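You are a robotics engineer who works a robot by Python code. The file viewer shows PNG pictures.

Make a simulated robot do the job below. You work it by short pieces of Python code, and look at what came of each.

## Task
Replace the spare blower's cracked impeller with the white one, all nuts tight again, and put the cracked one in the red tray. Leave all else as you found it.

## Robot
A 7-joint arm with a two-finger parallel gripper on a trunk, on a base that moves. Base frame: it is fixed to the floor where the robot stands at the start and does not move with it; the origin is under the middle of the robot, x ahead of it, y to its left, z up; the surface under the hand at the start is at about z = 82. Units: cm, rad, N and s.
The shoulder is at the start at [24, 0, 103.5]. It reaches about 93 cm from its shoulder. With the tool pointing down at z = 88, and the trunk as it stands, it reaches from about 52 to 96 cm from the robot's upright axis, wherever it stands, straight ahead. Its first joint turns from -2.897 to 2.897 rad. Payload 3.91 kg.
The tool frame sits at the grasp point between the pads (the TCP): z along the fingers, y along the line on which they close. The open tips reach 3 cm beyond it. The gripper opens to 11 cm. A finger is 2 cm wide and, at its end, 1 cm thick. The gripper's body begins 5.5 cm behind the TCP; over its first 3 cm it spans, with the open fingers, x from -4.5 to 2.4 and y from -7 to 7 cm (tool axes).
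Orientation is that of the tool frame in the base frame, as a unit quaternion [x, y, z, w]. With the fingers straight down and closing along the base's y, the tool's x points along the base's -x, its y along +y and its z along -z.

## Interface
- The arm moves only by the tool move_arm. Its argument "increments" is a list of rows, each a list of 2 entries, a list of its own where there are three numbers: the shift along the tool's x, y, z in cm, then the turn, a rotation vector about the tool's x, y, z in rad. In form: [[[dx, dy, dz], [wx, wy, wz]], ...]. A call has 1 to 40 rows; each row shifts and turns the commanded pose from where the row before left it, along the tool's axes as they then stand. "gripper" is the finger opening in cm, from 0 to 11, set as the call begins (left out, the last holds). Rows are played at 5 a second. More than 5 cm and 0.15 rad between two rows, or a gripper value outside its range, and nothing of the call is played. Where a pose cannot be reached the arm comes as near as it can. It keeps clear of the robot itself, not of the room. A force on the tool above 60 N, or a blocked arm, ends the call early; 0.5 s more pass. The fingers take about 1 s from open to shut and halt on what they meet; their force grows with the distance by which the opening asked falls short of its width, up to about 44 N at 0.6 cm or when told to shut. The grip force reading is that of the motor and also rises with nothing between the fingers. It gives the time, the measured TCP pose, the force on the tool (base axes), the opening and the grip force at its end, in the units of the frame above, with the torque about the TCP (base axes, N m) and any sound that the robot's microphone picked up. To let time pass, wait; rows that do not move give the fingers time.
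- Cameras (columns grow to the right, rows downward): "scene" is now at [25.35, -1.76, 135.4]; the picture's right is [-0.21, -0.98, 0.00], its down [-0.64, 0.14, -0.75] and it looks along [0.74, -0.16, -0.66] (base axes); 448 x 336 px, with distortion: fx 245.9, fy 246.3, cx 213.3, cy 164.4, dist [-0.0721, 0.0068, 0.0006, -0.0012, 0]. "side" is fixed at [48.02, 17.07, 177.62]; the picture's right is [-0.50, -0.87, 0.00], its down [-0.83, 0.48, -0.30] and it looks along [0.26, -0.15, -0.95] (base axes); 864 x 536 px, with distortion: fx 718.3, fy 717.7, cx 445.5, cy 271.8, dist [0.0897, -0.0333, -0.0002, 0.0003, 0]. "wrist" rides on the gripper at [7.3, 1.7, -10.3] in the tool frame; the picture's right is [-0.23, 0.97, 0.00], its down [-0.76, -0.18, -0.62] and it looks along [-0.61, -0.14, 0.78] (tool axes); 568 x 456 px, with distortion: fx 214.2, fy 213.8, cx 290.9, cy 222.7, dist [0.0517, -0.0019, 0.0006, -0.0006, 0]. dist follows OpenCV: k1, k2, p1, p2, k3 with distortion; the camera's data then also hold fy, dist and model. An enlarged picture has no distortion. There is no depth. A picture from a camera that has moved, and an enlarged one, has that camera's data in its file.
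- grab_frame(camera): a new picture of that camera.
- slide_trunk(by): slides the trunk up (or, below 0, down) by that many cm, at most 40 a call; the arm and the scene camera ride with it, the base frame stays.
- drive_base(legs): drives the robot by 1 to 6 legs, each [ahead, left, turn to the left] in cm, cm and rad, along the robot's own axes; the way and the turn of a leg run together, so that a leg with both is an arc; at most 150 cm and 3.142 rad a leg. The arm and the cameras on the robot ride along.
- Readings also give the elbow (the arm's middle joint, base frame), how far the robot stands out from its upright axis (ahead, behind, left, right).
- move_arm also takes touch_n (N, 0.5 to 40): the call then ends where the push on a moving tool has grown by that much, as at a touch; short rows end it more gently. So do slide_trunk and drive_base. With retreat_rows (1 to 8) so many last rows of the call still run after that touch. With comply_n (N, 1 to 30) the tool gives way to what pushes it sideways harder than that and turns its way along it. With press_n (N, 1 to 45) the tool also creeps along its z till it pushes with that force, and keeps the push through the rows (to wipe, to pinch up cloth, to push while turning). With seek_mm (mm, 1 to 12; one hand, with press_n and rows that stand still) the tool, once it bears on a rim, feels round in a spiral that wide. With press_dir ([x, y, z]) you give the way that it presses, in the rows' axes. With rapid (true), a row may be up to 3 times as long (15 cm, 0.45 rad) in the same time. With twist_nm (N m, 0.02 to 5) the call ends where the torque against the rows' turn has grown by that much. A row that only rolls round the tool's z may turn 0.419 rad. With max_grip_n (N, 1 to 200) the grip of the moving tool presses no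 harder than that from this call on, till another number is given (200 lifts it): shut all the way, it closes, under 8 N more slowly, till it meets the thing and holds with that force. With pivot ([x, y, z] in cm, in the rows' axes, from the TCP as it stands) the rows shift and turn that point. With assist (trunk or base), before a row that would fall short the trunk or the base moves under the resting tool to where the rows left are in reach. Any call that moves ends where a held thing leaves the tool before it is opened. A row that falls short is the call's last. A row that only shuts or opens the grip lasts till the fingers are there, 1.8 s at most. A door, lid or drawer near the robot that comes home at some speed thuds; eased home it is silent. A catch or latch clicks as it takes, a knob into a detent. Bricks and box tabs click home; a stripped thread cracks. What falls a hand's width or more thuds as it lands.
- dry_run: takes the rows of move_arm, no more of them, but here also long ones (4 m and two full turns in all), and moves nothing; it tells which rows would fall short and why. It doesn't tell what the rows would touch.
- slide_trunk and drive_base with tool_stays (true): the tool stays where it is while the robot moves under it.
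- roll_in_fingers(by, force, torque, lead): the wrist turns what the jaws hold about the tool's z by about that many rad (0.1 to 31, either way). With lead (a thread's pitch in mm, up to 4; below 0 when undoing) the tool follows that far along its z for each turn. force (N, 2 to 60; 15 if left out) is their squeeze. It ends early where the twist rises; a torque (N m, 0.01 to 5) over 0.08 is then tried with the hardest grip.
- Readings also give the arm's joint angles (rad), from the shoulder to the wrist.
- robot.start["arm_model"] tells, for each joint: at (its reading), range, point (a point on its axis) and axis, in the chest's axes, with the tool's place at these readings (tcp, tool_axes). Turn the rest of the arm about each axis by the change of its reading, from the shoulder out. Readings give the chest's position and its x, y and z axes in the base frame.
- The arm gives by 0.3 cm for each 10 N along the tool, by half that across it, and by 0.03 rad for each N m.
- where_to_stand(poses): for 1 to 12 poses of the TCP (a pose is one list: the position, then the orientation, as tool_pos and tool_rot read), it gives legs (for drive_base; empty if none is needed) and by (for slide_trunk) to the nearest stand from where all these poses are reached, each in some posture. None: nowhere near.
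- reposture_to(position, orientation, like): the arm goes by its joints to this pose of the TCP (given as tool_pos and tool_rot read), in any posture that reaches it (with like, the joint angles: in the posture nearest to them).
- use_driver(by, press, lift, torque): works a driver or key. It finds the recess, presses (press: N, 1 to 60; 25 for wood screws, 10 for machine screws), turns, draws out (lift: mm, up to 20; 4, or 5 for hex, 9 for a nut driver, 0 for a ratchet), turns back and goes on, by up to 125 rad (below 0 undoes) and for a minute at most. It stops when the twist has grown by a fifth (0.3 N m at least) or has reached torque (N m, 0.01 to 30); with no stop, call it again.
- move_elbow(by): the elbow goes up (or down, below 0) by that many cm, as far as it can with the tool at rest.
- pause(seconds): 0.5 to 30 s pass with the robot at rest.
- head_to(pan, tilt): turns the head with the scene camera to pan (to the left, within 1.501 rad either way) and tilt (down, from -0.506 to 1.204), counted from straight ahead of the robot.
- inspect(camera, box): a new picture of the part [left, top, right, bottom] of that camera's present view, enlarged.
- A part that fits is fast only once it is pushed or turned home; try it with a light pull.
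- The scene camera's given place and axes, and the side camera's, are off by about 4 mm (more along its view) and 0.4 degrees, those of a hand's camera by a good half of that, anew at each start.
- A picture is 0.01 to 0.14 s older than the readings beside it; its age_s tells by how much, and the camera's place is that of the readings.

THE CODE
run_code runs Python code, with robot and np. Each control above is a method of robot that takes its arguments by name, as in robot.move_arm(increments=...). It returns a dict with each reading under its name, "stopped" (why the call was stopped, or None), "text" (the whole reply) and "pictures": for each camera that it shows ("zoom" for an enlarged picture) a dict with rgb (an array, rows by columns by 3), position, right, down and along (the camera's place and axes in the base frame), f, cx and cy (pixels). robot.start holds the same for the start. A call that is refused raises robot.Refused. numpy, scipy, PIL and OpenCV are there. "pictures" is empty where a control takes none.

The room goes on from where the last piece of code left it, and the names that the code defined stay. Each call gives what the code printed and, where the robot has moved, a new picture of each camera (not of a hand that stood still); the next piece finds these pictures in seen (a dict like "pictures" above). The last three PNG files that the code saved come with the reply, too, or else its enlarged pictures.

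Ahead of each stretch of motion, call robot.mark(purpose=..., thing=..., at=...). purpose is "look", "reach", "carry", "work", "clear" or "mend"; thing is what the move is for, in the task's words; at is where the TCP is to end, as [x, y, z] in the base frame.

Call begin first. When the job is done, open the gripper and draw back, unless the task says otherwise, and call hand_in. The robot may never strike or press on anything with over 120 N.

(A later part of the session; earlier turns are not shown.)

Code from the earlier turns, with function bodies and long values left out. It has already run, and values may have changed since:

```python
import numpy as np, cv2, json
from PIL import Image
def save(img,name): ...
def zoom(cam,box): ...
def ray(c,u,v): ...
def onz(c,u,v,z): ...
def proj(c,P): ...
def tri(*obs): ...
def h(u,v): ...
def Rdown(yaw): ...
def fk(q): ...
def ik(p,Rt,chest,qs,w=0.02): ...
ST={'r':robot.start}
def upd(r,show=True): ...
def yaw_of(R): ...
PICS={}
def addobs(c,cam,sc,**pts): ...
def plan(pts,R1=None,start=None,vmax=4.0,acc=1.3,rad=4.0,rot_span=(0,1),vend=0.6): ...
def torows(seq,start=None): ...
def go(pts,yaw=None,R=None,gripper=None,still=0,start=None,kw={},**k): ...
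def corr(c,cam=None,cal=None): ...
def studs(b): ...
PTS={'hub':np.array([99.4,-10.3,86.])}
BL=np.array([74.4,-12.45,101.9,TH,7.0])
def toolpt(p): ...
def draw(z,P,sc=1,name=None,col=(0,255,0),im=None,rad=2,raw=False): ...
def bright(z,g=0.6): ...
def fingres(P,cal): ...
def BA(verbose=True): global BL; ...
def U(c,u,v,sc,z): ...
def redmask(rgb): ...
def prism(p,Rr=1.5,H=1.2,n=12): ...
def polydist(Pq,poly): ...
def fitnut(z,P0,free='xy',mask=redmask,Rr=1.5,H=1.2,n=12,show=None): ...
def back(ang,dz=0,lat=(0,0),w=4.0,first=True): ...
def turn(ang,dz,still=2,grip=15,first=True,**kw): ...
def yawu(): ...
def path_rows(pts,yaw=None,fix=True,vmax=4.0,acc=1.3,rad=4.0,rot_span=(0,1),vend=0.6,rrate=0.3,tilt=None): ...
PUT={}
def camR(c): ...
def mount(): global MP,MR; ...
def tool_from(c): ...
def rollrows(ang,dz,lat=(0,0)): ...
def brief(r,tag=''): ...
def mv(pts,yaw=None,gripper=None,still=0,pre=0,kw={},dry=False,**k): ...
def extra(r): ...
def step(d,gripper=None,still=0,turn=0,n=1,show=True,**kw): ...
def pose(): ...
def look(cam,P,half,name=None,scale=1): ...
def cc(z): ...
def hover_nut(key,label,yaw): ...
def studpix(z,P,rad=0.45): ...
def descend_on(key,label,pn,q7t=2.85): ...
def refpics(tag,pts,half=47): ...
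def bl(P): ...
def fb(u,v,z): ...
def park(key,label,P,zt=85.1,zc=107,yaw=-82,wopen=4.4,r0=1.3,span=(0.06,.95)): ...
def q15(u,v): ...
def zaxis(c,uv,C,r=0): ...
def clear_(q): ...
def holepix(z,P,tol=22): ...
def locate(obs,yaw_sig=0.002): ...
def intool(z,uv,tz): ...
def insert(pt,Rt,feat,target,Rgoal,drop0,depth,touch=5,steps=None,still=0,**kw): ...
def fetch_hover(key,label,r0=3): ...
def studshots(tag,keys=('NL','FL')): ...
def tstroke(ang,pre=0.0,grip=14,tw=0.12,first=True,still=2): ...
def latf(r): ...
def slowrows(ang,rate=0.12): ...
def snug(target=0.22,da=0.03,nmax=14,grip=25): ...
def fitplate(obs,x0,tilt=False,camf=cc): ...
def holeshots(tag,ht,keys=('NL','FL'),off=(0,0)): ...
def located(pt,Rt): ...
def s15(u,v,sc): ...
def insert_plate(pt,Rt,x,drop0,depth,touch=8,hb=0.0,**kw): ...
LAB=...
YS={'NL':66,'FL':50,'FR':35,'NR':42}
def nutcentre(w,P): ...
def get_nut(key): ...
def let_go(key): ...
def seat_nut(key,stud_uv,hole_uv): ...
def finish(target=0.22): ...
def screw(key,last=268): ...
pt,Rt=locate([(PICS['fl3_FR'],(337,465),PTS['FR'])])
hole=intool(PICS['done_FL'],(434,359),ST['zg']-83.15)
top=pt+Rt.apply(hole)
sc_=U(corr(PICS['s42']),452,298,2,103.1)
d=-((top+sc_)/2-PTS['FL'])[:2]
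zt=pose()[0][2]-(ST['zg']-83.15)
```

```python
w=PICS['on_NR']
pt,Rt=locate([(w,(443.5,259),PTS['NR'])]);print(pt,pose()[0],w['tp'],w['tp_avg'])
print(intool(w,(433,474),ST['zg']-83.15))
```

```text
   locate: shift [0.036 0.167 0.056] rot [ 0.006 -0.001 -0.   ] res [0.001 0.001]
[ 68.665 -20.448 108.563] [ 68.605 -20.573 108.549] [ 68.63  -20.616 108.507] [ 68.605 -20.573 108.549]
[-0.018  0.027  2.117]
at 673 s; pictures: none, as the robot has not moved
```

```python
c=located(pt,Rt)(w)
for zz in (101.0,100.45,100.2,100.0):
    print(zz,(proj(c,np.r_[PTS['NR'][:2],zz])[0]+.5)*1.5-.5, U(c,385,35,1.5,zz),U(c,618,137,1.5,zz))
studshots('nr0',('NL',))
w0NL=PICS['nr0_NL']
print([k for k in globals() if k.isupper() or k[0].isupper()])
s=look('scene',[68.63,-20.3,103],20,'nr_scene0',1.5)
```

```text
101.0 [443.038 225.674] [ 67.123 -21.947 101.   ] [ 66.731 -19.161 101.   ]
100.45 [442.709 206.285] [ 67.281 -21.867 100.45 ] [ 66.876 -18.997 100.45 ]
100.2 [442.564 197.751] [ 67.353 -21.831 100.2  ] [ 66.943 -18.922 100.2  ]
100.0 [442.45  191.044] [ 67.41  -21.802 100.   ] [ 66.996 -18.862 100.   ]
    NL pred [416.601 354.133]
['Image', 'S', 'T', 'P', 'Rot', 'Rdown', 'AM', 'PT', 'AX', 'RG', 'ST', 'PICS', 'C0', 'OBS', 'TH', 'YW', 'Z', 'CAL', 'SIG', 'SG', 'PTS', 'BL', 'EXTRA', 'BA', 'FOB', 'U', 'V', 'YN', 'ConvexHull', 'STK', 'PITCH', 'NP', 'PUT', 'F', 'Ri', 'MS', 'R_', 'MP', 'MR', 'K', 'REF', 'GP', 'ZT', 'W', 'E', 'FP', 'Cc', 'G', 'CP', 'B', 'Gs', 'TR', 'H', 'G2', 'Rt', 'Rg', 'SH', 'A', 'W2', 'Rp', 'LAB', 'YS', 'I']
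at 673 s; pictures: nr0_NL.png, nr0_studs.png, nr_scene0.png
```

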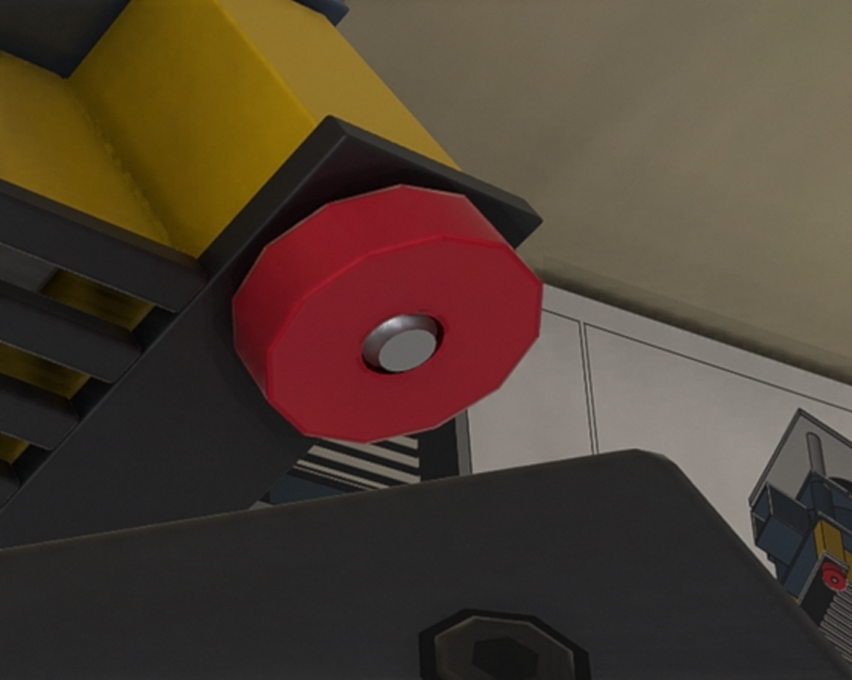

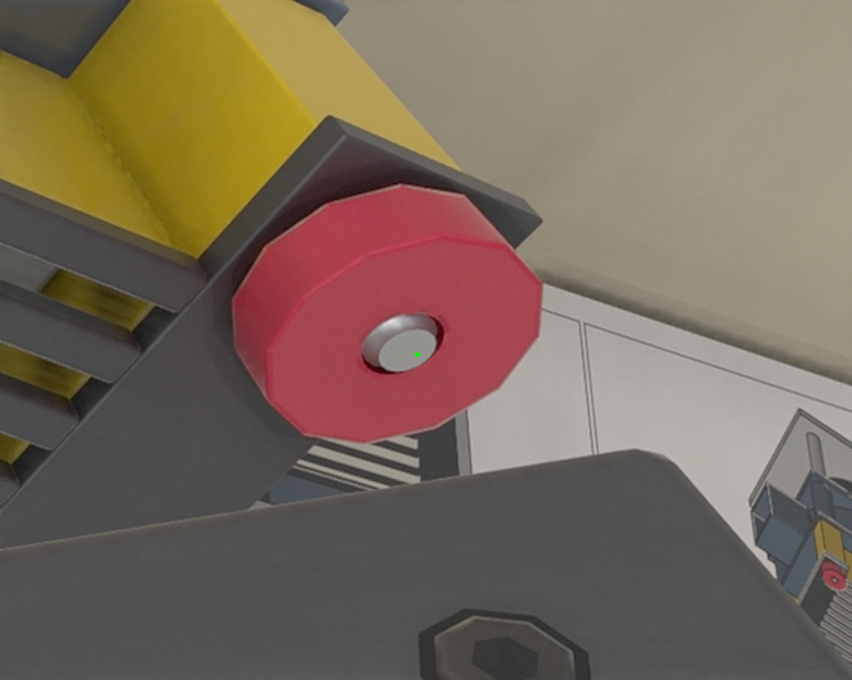

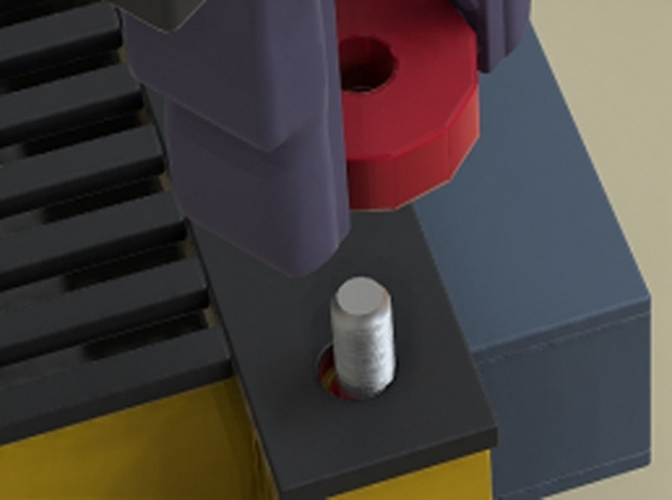

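```python
pt,Rt=locate([(w,(443.5,259),PTS['NR']),(w0NL,(406.5,350),PTS['NL'])])
c=located(pt,Rt)(w)
GC=[U(c,385,35,1.5,100.4),U(c,618,137,1.5,100.4)]
tgtNR=U(c,443.5,259,1.5,BL[2]);hole=intool(w,(433,474),ST['zg']-83.15);print(pt,tgtNR,hole,GC)
robot.mark(purpose='work',thing=LAB['NR']+': screw it on',at=[tgtNR[0],tgtNR[1],103.65])
y=yawu()+np.clip(np.degrees(2.84+ST['r']['joint angles'][6]),-7,7)
Rg=Rdown(np.radians(y));feat=hole+[0,0,1.2]
goal=np.r_[tgtNR[:2],102.4]-Rg.apply(feat);print(goal,y)
zs=np.linspace(pt[2],goal[2],5)[1:]
r=brief(robot.move_arm(increments=torows([(np.r_[goal[:2],z],Rg) for z in zs],(pt,Rt)),touch_n=8),'approach');extra(r)
w1=look('wrist',toolpt([0,0,4.2]),60,'nr1',1.5);draw(bright(w1),GC+[toolpt(hole)],1.5,'nr1')
print([ (proj(corr(w1),g)[0]+.5)*1.5-.5 for g in GC], w1['tp'],w1['tp_avg'])
studshots('nr1',('NL',))
s=look('scene',[68.63,-20.3,102.5],20,'nr_scene1',1.5)
import shutil;shutil.copy('nr1.png','nr1b.png')
```

```text
locate: shift [0.035 0.184 0.004] rot [-0.064 -0.012  0.157] res [-0.006  0.02   0.006 -0.017]
[ 68.665 -20.432 108.511] [ 68.616 -20.284 101.894] [-0.018  0.027  2.117] [array([ 67.286, -21.864, 100.4  ]), array([ 66.872, -18.997, 100.4  ])]
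[ 68.621 -20.317 105.717] 42.25583669777373
approach t=674.7 [ 68.68  -20.302 105.681] yaw 42.3 tilt [-0.1  0. ] F [0.4, -0.1, 0.2] T [0.01, 0.03, 0.03] w 2.74 q7 -2.833 
[array([368.796, 146.874]), array([616.932, 239.171])] [ 68.71  -20.225 105.751] [ 68.68  -20.302 105.681]
    NL pred [410.729 351.226]
at 675 s; pictures: scene, wrist, side, nr1_studs.png, nr_scene1.png, nr1b.png
```

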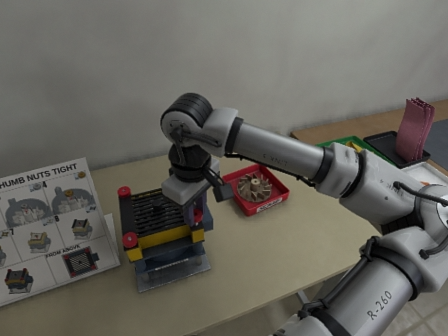

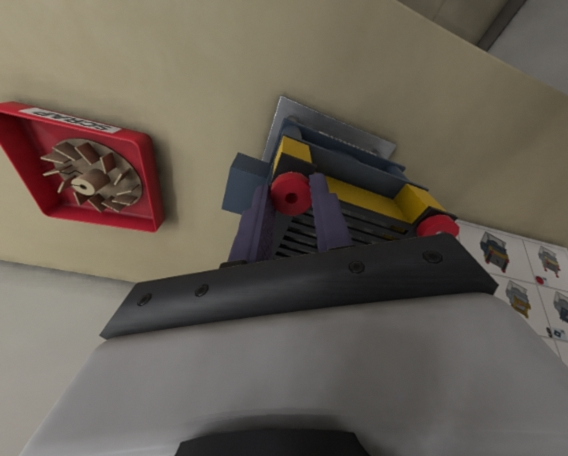

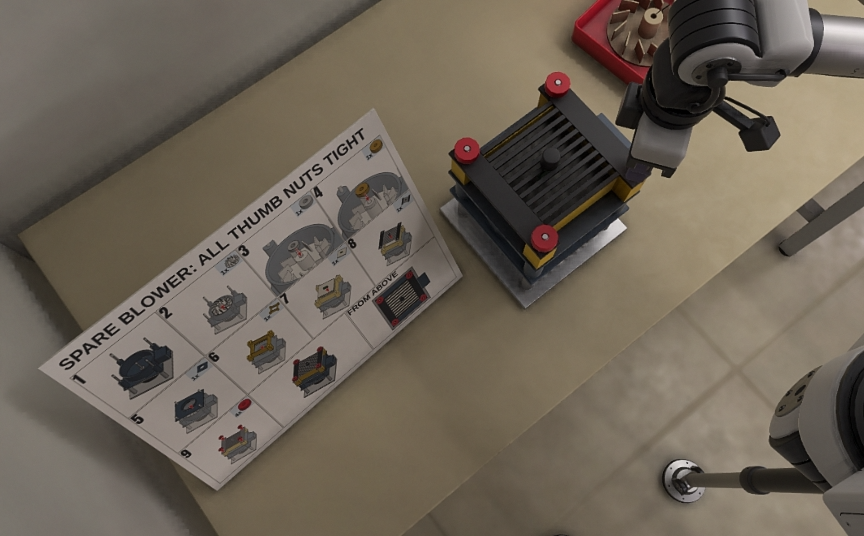

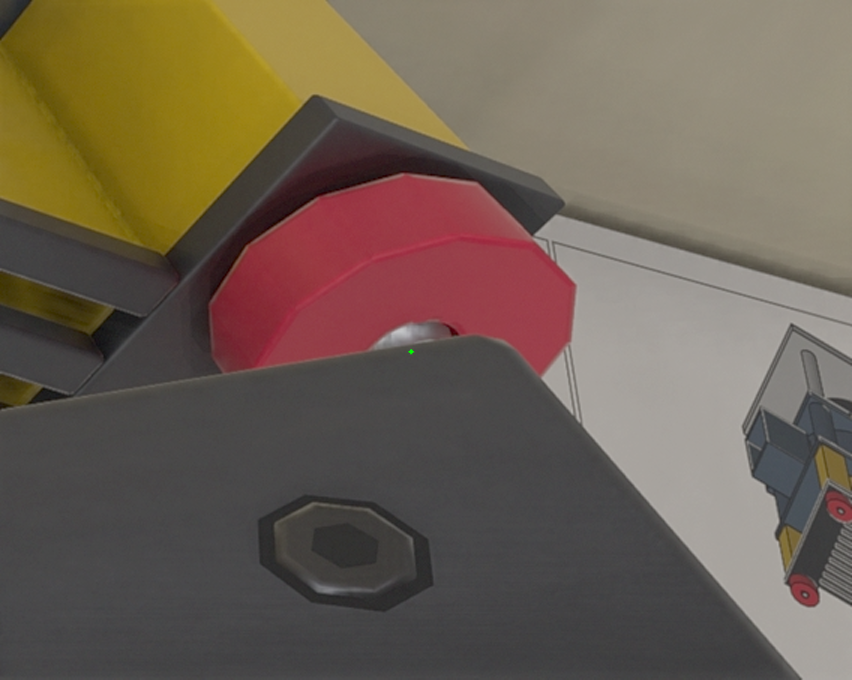

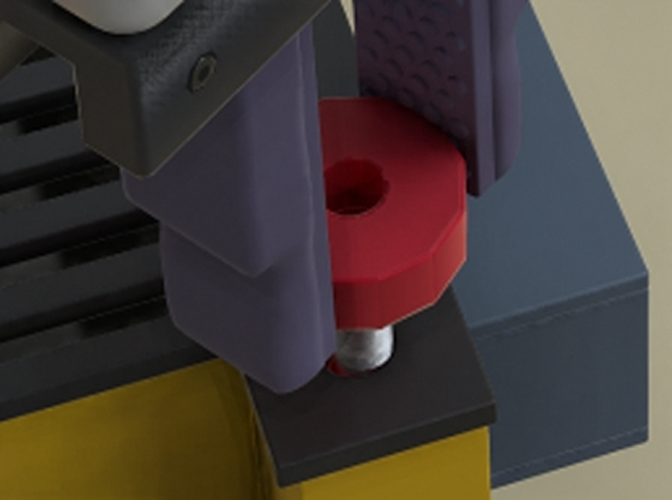

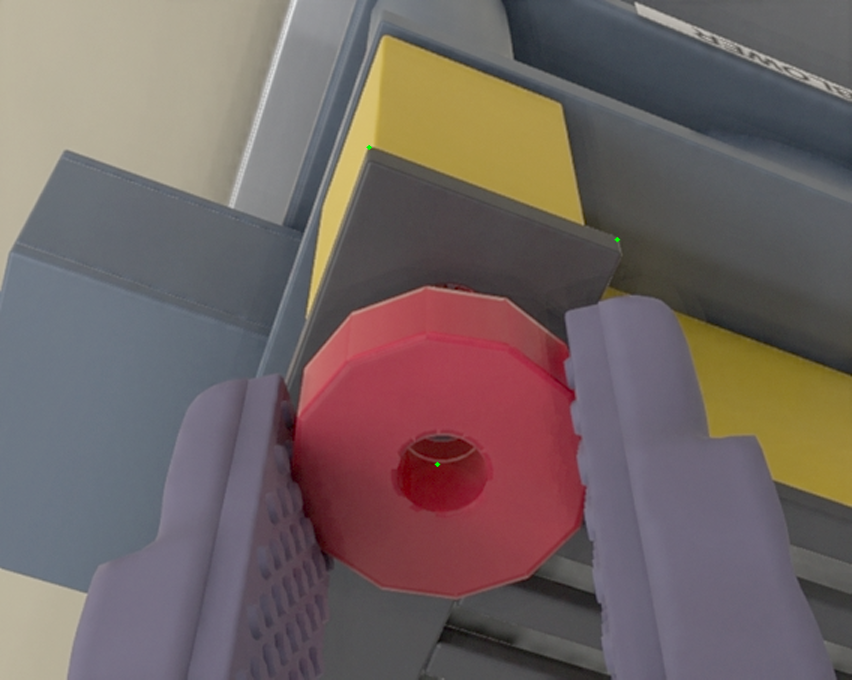

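```python
GC=[U(c,385,35,1.5,100.15),U(c,618,137,1.5,100.15)]
p1,R1=locate([(w1,(370,147),GC[0]),(w1,(617,239),GC[1])]);p1[2]=.5*(p1[2]+pose()[0][2])
goal=np.r_[tgtNR[:2],102.4]-Rg.apply(feat);print(p1,goal,goal-p1)
assert np.linalg.norm((goal-p1)[:2])<.25
zs=[p1[2]-.1];zend=102.04+hole[2]-.45
while zs[-1]>zend+1e-6: zs.append(max(zend,zs[-1]-.22))
rows=torows([(np.r_[goal[:2],z],Rg) for z in zs],(p1,R1))
r=brief(robot.move_arm(increments=rows,touch_n=8),'seat');extra(r);zt=pose()[0][2]-hole[2];print(len(rows),'nut top z',zt)
if zt<102.3: print(screw('NR'))
```

```text
locate: shift [-0.015 -0.011  0.019] rot [-0.     0.001  0.001] res [-0.002  0.     0.002 -0.   ]
[ 68.695 -20.236 105.725] [ 68.621 -20.317 105.717] [-0.074 -0.081 -0.008]
seat t=677.2 [ 68.603 -20.311 104.26 ] yaw 42.4 tilt [-0.1  0.2] F [0.1, 3.2, 0.8] T [0.03, -0.03, -0.01] w 2.74 q7 -2.834 stopped in row 10: the force on the tool changed by as much as was asked; the commanded pose now lies on the row's line, as far along as the tool got
10 nut top z 102.14291391267469
 TIGHT t=681.0 [ 68.603 -20.253 104.088] yaw -287.8 tilt [0.2 0.2] F [1.32, 3.12, 3.64] T [0.01, 0.01, 0.03] w 2.74 q7 2.836 
 back t=685.7 [ 68.658 -20.391 104.035] yaw 42.4 tilt [-0.1  0.1] F [-0.5, 0.4, 0.9] T [-0.03, 0.02, 0.0] w 4.03 q7 -2.829 
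 TIGHT t=690.7 [ 68.63  -20.199 103.935] yaw -287.9 tilt [-0.2  0. ] F [0.72, 2.84, 0.01] T [0.07, 0.0, 0.0] w 2.9 q7 2.845 
 back t=695.0 [ 68.583 -20.251 103.925] yaw 42.5 tilt [0.  0.1] F [-1.1, 0.7, -0.1] T [0.02, 0.01, 0.0] w 4.01 q7 -2.824 
 TIGHT t=699.9 [ 68.626 -20.278 103.782] yaw -288.1 tilt [-0.1  0.1] F [-0.45, -0.87, 2.18] T [-0.01, -0.11, -0.03] w 2.89 q7 2.838 
 back t=704.4 [ 68.747 -20.384 103.81 ] yaw 42.5 tilt [0.  0.1] F [0.6, 0.8, 0.0] T [0.03, 0.04, 0.02] w 3.99 q7 -2.822 
 TIGHT t=708.7 [ 68.555 -20.338 103.72 ] yaw -225.7 tilt [-0.   0.1] F [-0.5, 0.4, -0.3] T [-0.08, -0.04, 0.07] w 2.73 q7 1.775 
   torque [0.07, 0.03, 0.33] yaw -245.7 q7 2.124 F [1.2, 2.8, -0.4] z 103.75612232988459 elbow [45.88, -48.51, 125.04]
True
at 711 s; pictures: scene, wrist, side
```

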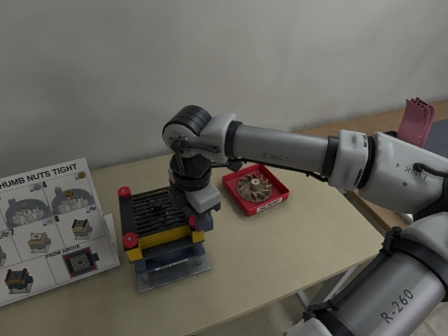

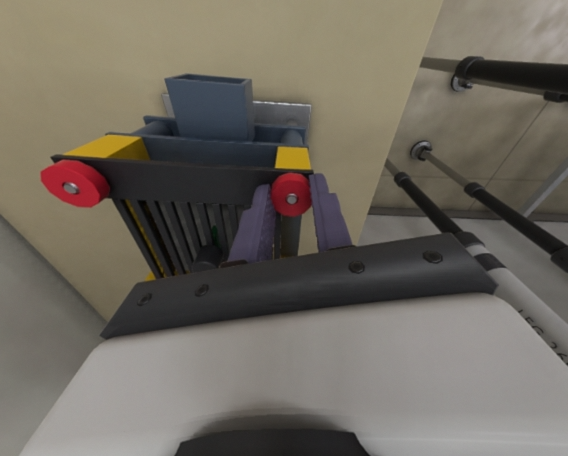

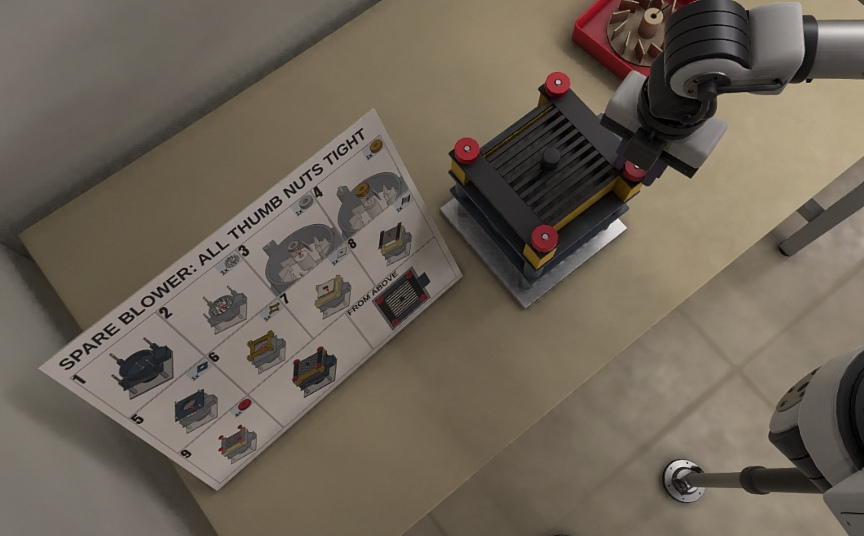

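```python
p=pose()[0]
robot.mark(purpose='clear',thing=LAB['NR'],at=[60,-29,117])
step([0,0,0],gripper=4.3)
mv([[p[0],p[1],110],[60,-29,117]],yaw=-215,rad=[4],rot_span=(0.2,.97),gripper=6)
look('side',[74.5,-12.3,98],130,'fin_side',1.2)
look('scene',[74.5,-12.3,95],62,'fin_scene',1.8)
look('scene',[86,-40,84],45,'fin_tray',1.5)
```

```text
step t=712.5 [ 68.626 -20.334 103.732] yaw -246.4 tilt [-0.1  0.2] F [-0.11, 0.61, -1.0] T [0.04, 0.01, -0.01] w 4.33 q7 2.135 
mv t=714.5 [ 59.906 -29.046 117.095] yaw -215.0 tilt [ 0.3 -0. ] F [0.0, -0.8, 0.3] T [0.0, -0.01, 0.02] w 5.99 q7 1.337 
   rows 8 err [-0.094 -0.046  0.095] joints [1.735, 1.868, -0.911, 2.265, -0.902, 1.833, 1.337] elbow [32.56, -49.94, 126.03]
at 715 s; pictures: scene, wrist, side, fin_side.png, fin_scene.png, fin_tray.png
```

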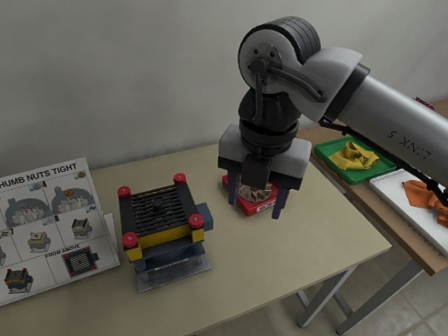

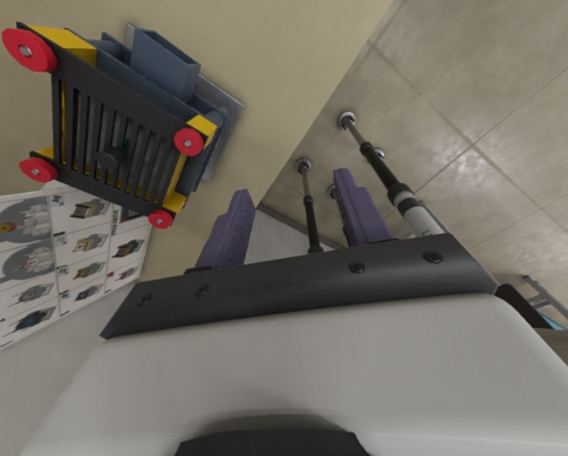

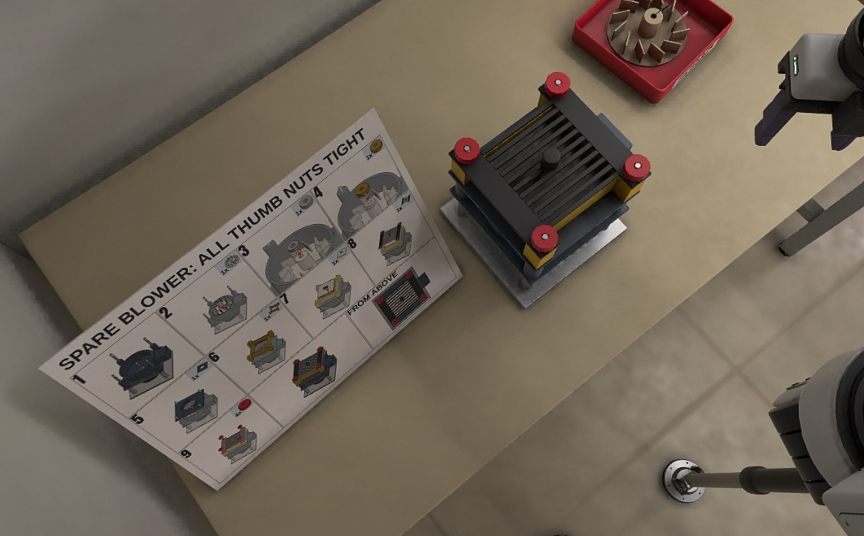

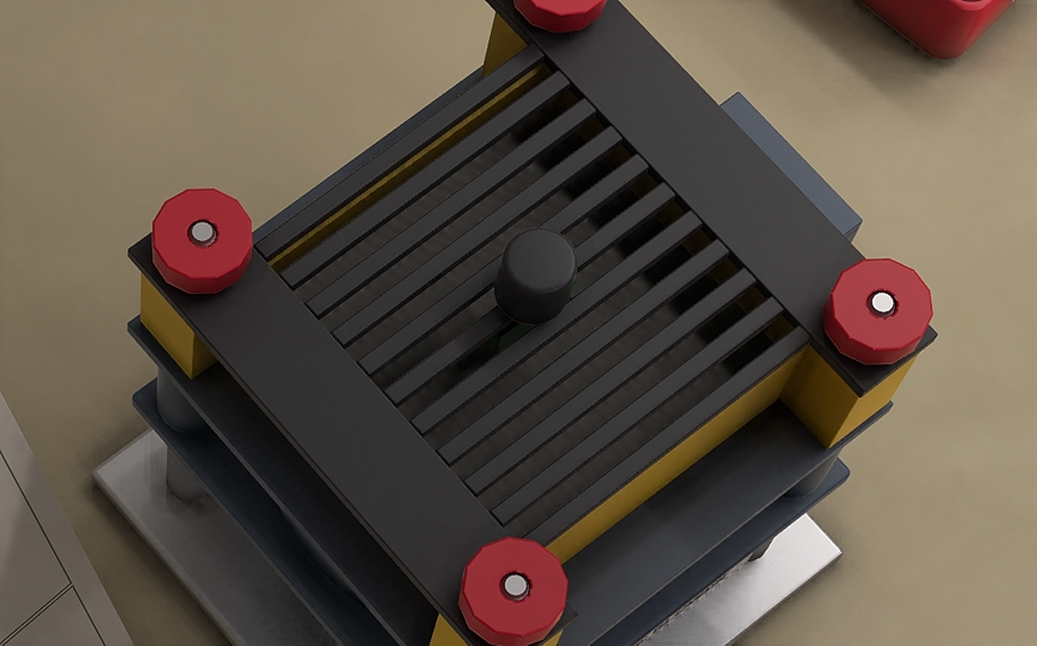

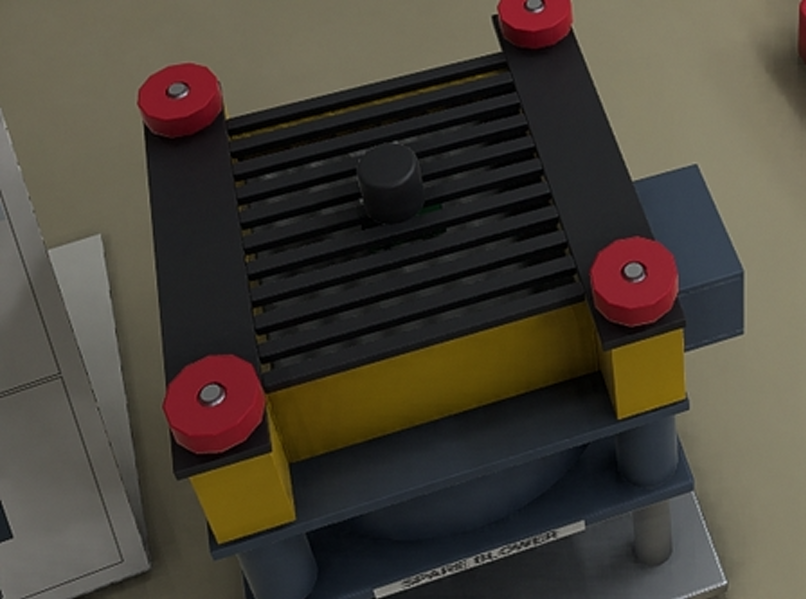

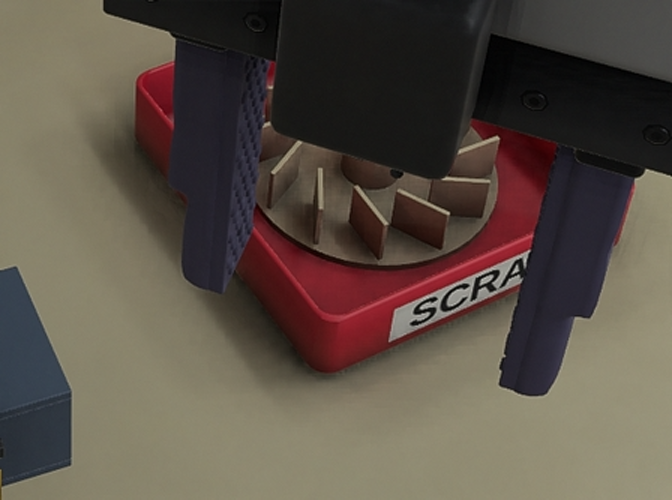

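```python
a=robot.start['pictures']['side']['rgb'];b=robot.grab_frame(camera='side')['pictures']['side']['rgb']
Image.fromarray(np.vstack([a,b]).astype('uint8')).save('cmp.png')
z=robot.inspect(camera='side',box=[330,240,470,340])['pictures']['zoom']['rgb'];Image.fromarray(z.astype('uint8')).save('sheet_above.png')
z=robot.inspect(camera='side',box=[560,0,750,118])['pictures']['zoom']['rgb'];Image.fromarray(z.astype('uint8')).save('tray_side.png')
```

```text
at 715 s; pictures: cmp.png, sheet_above.png, tray_side.png
```

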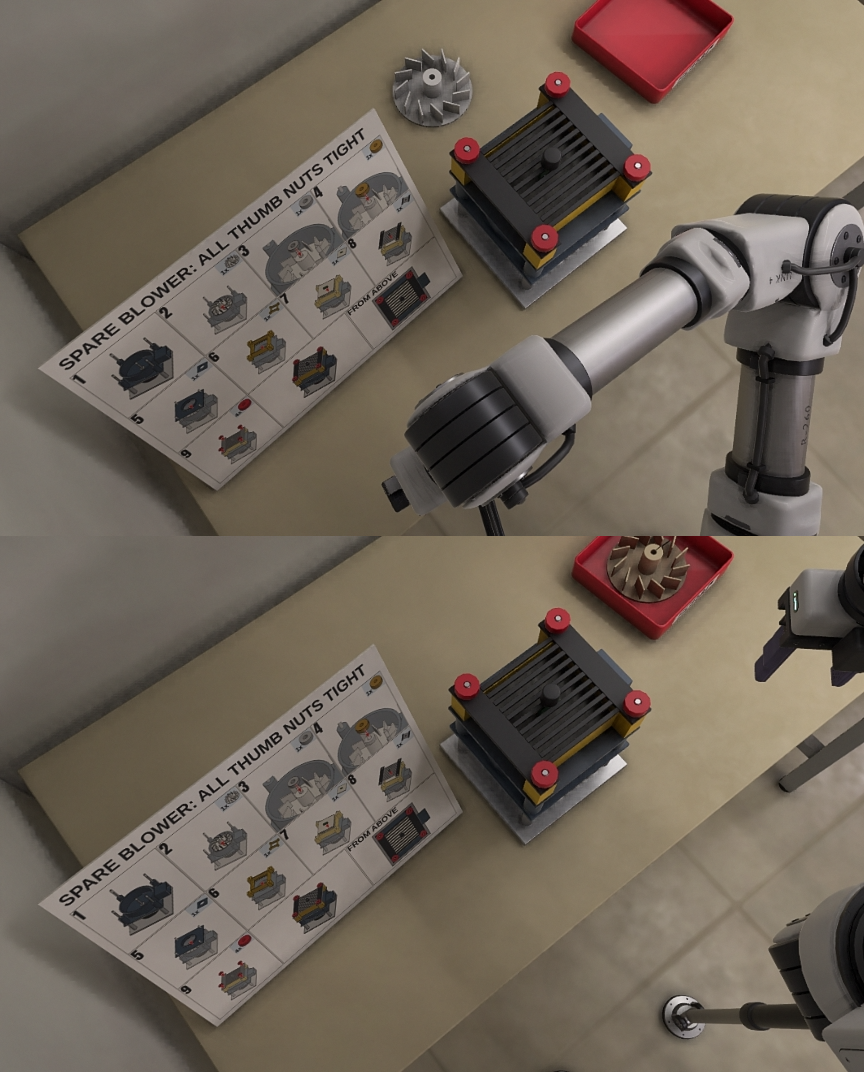

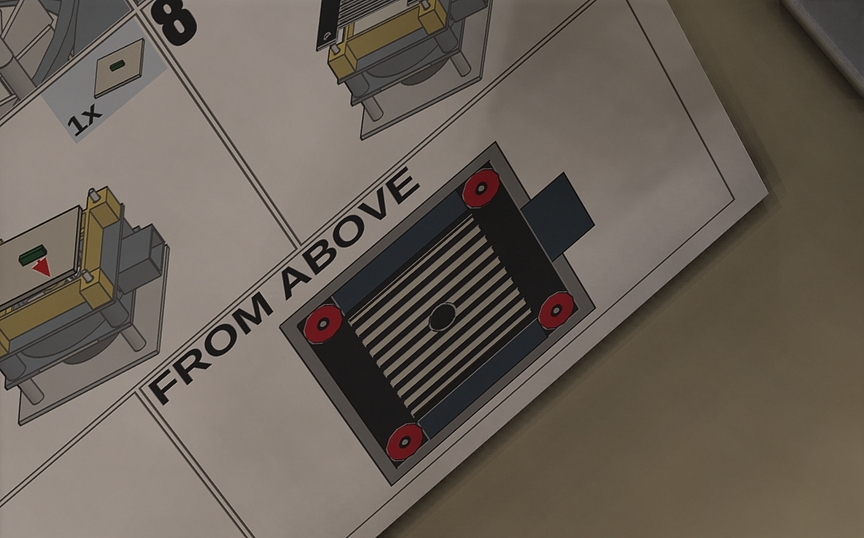

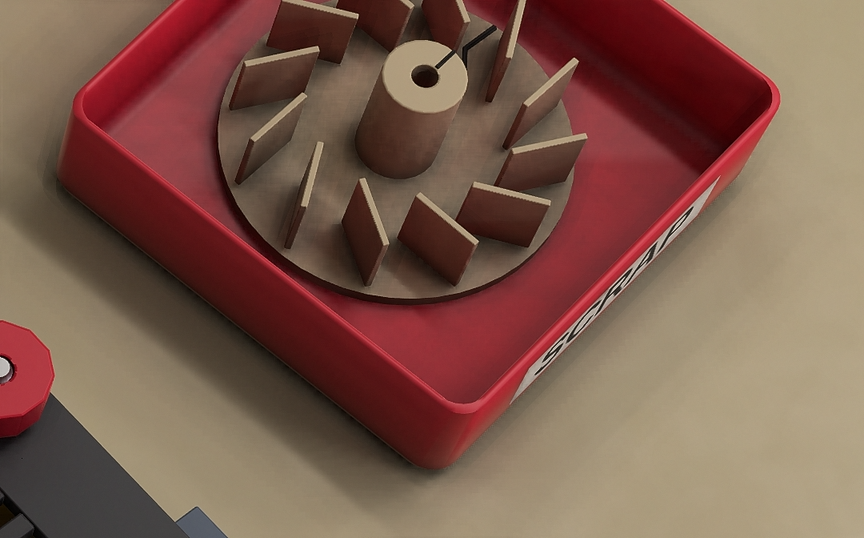

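Request:
hand_in()

```text
Handed in.
```

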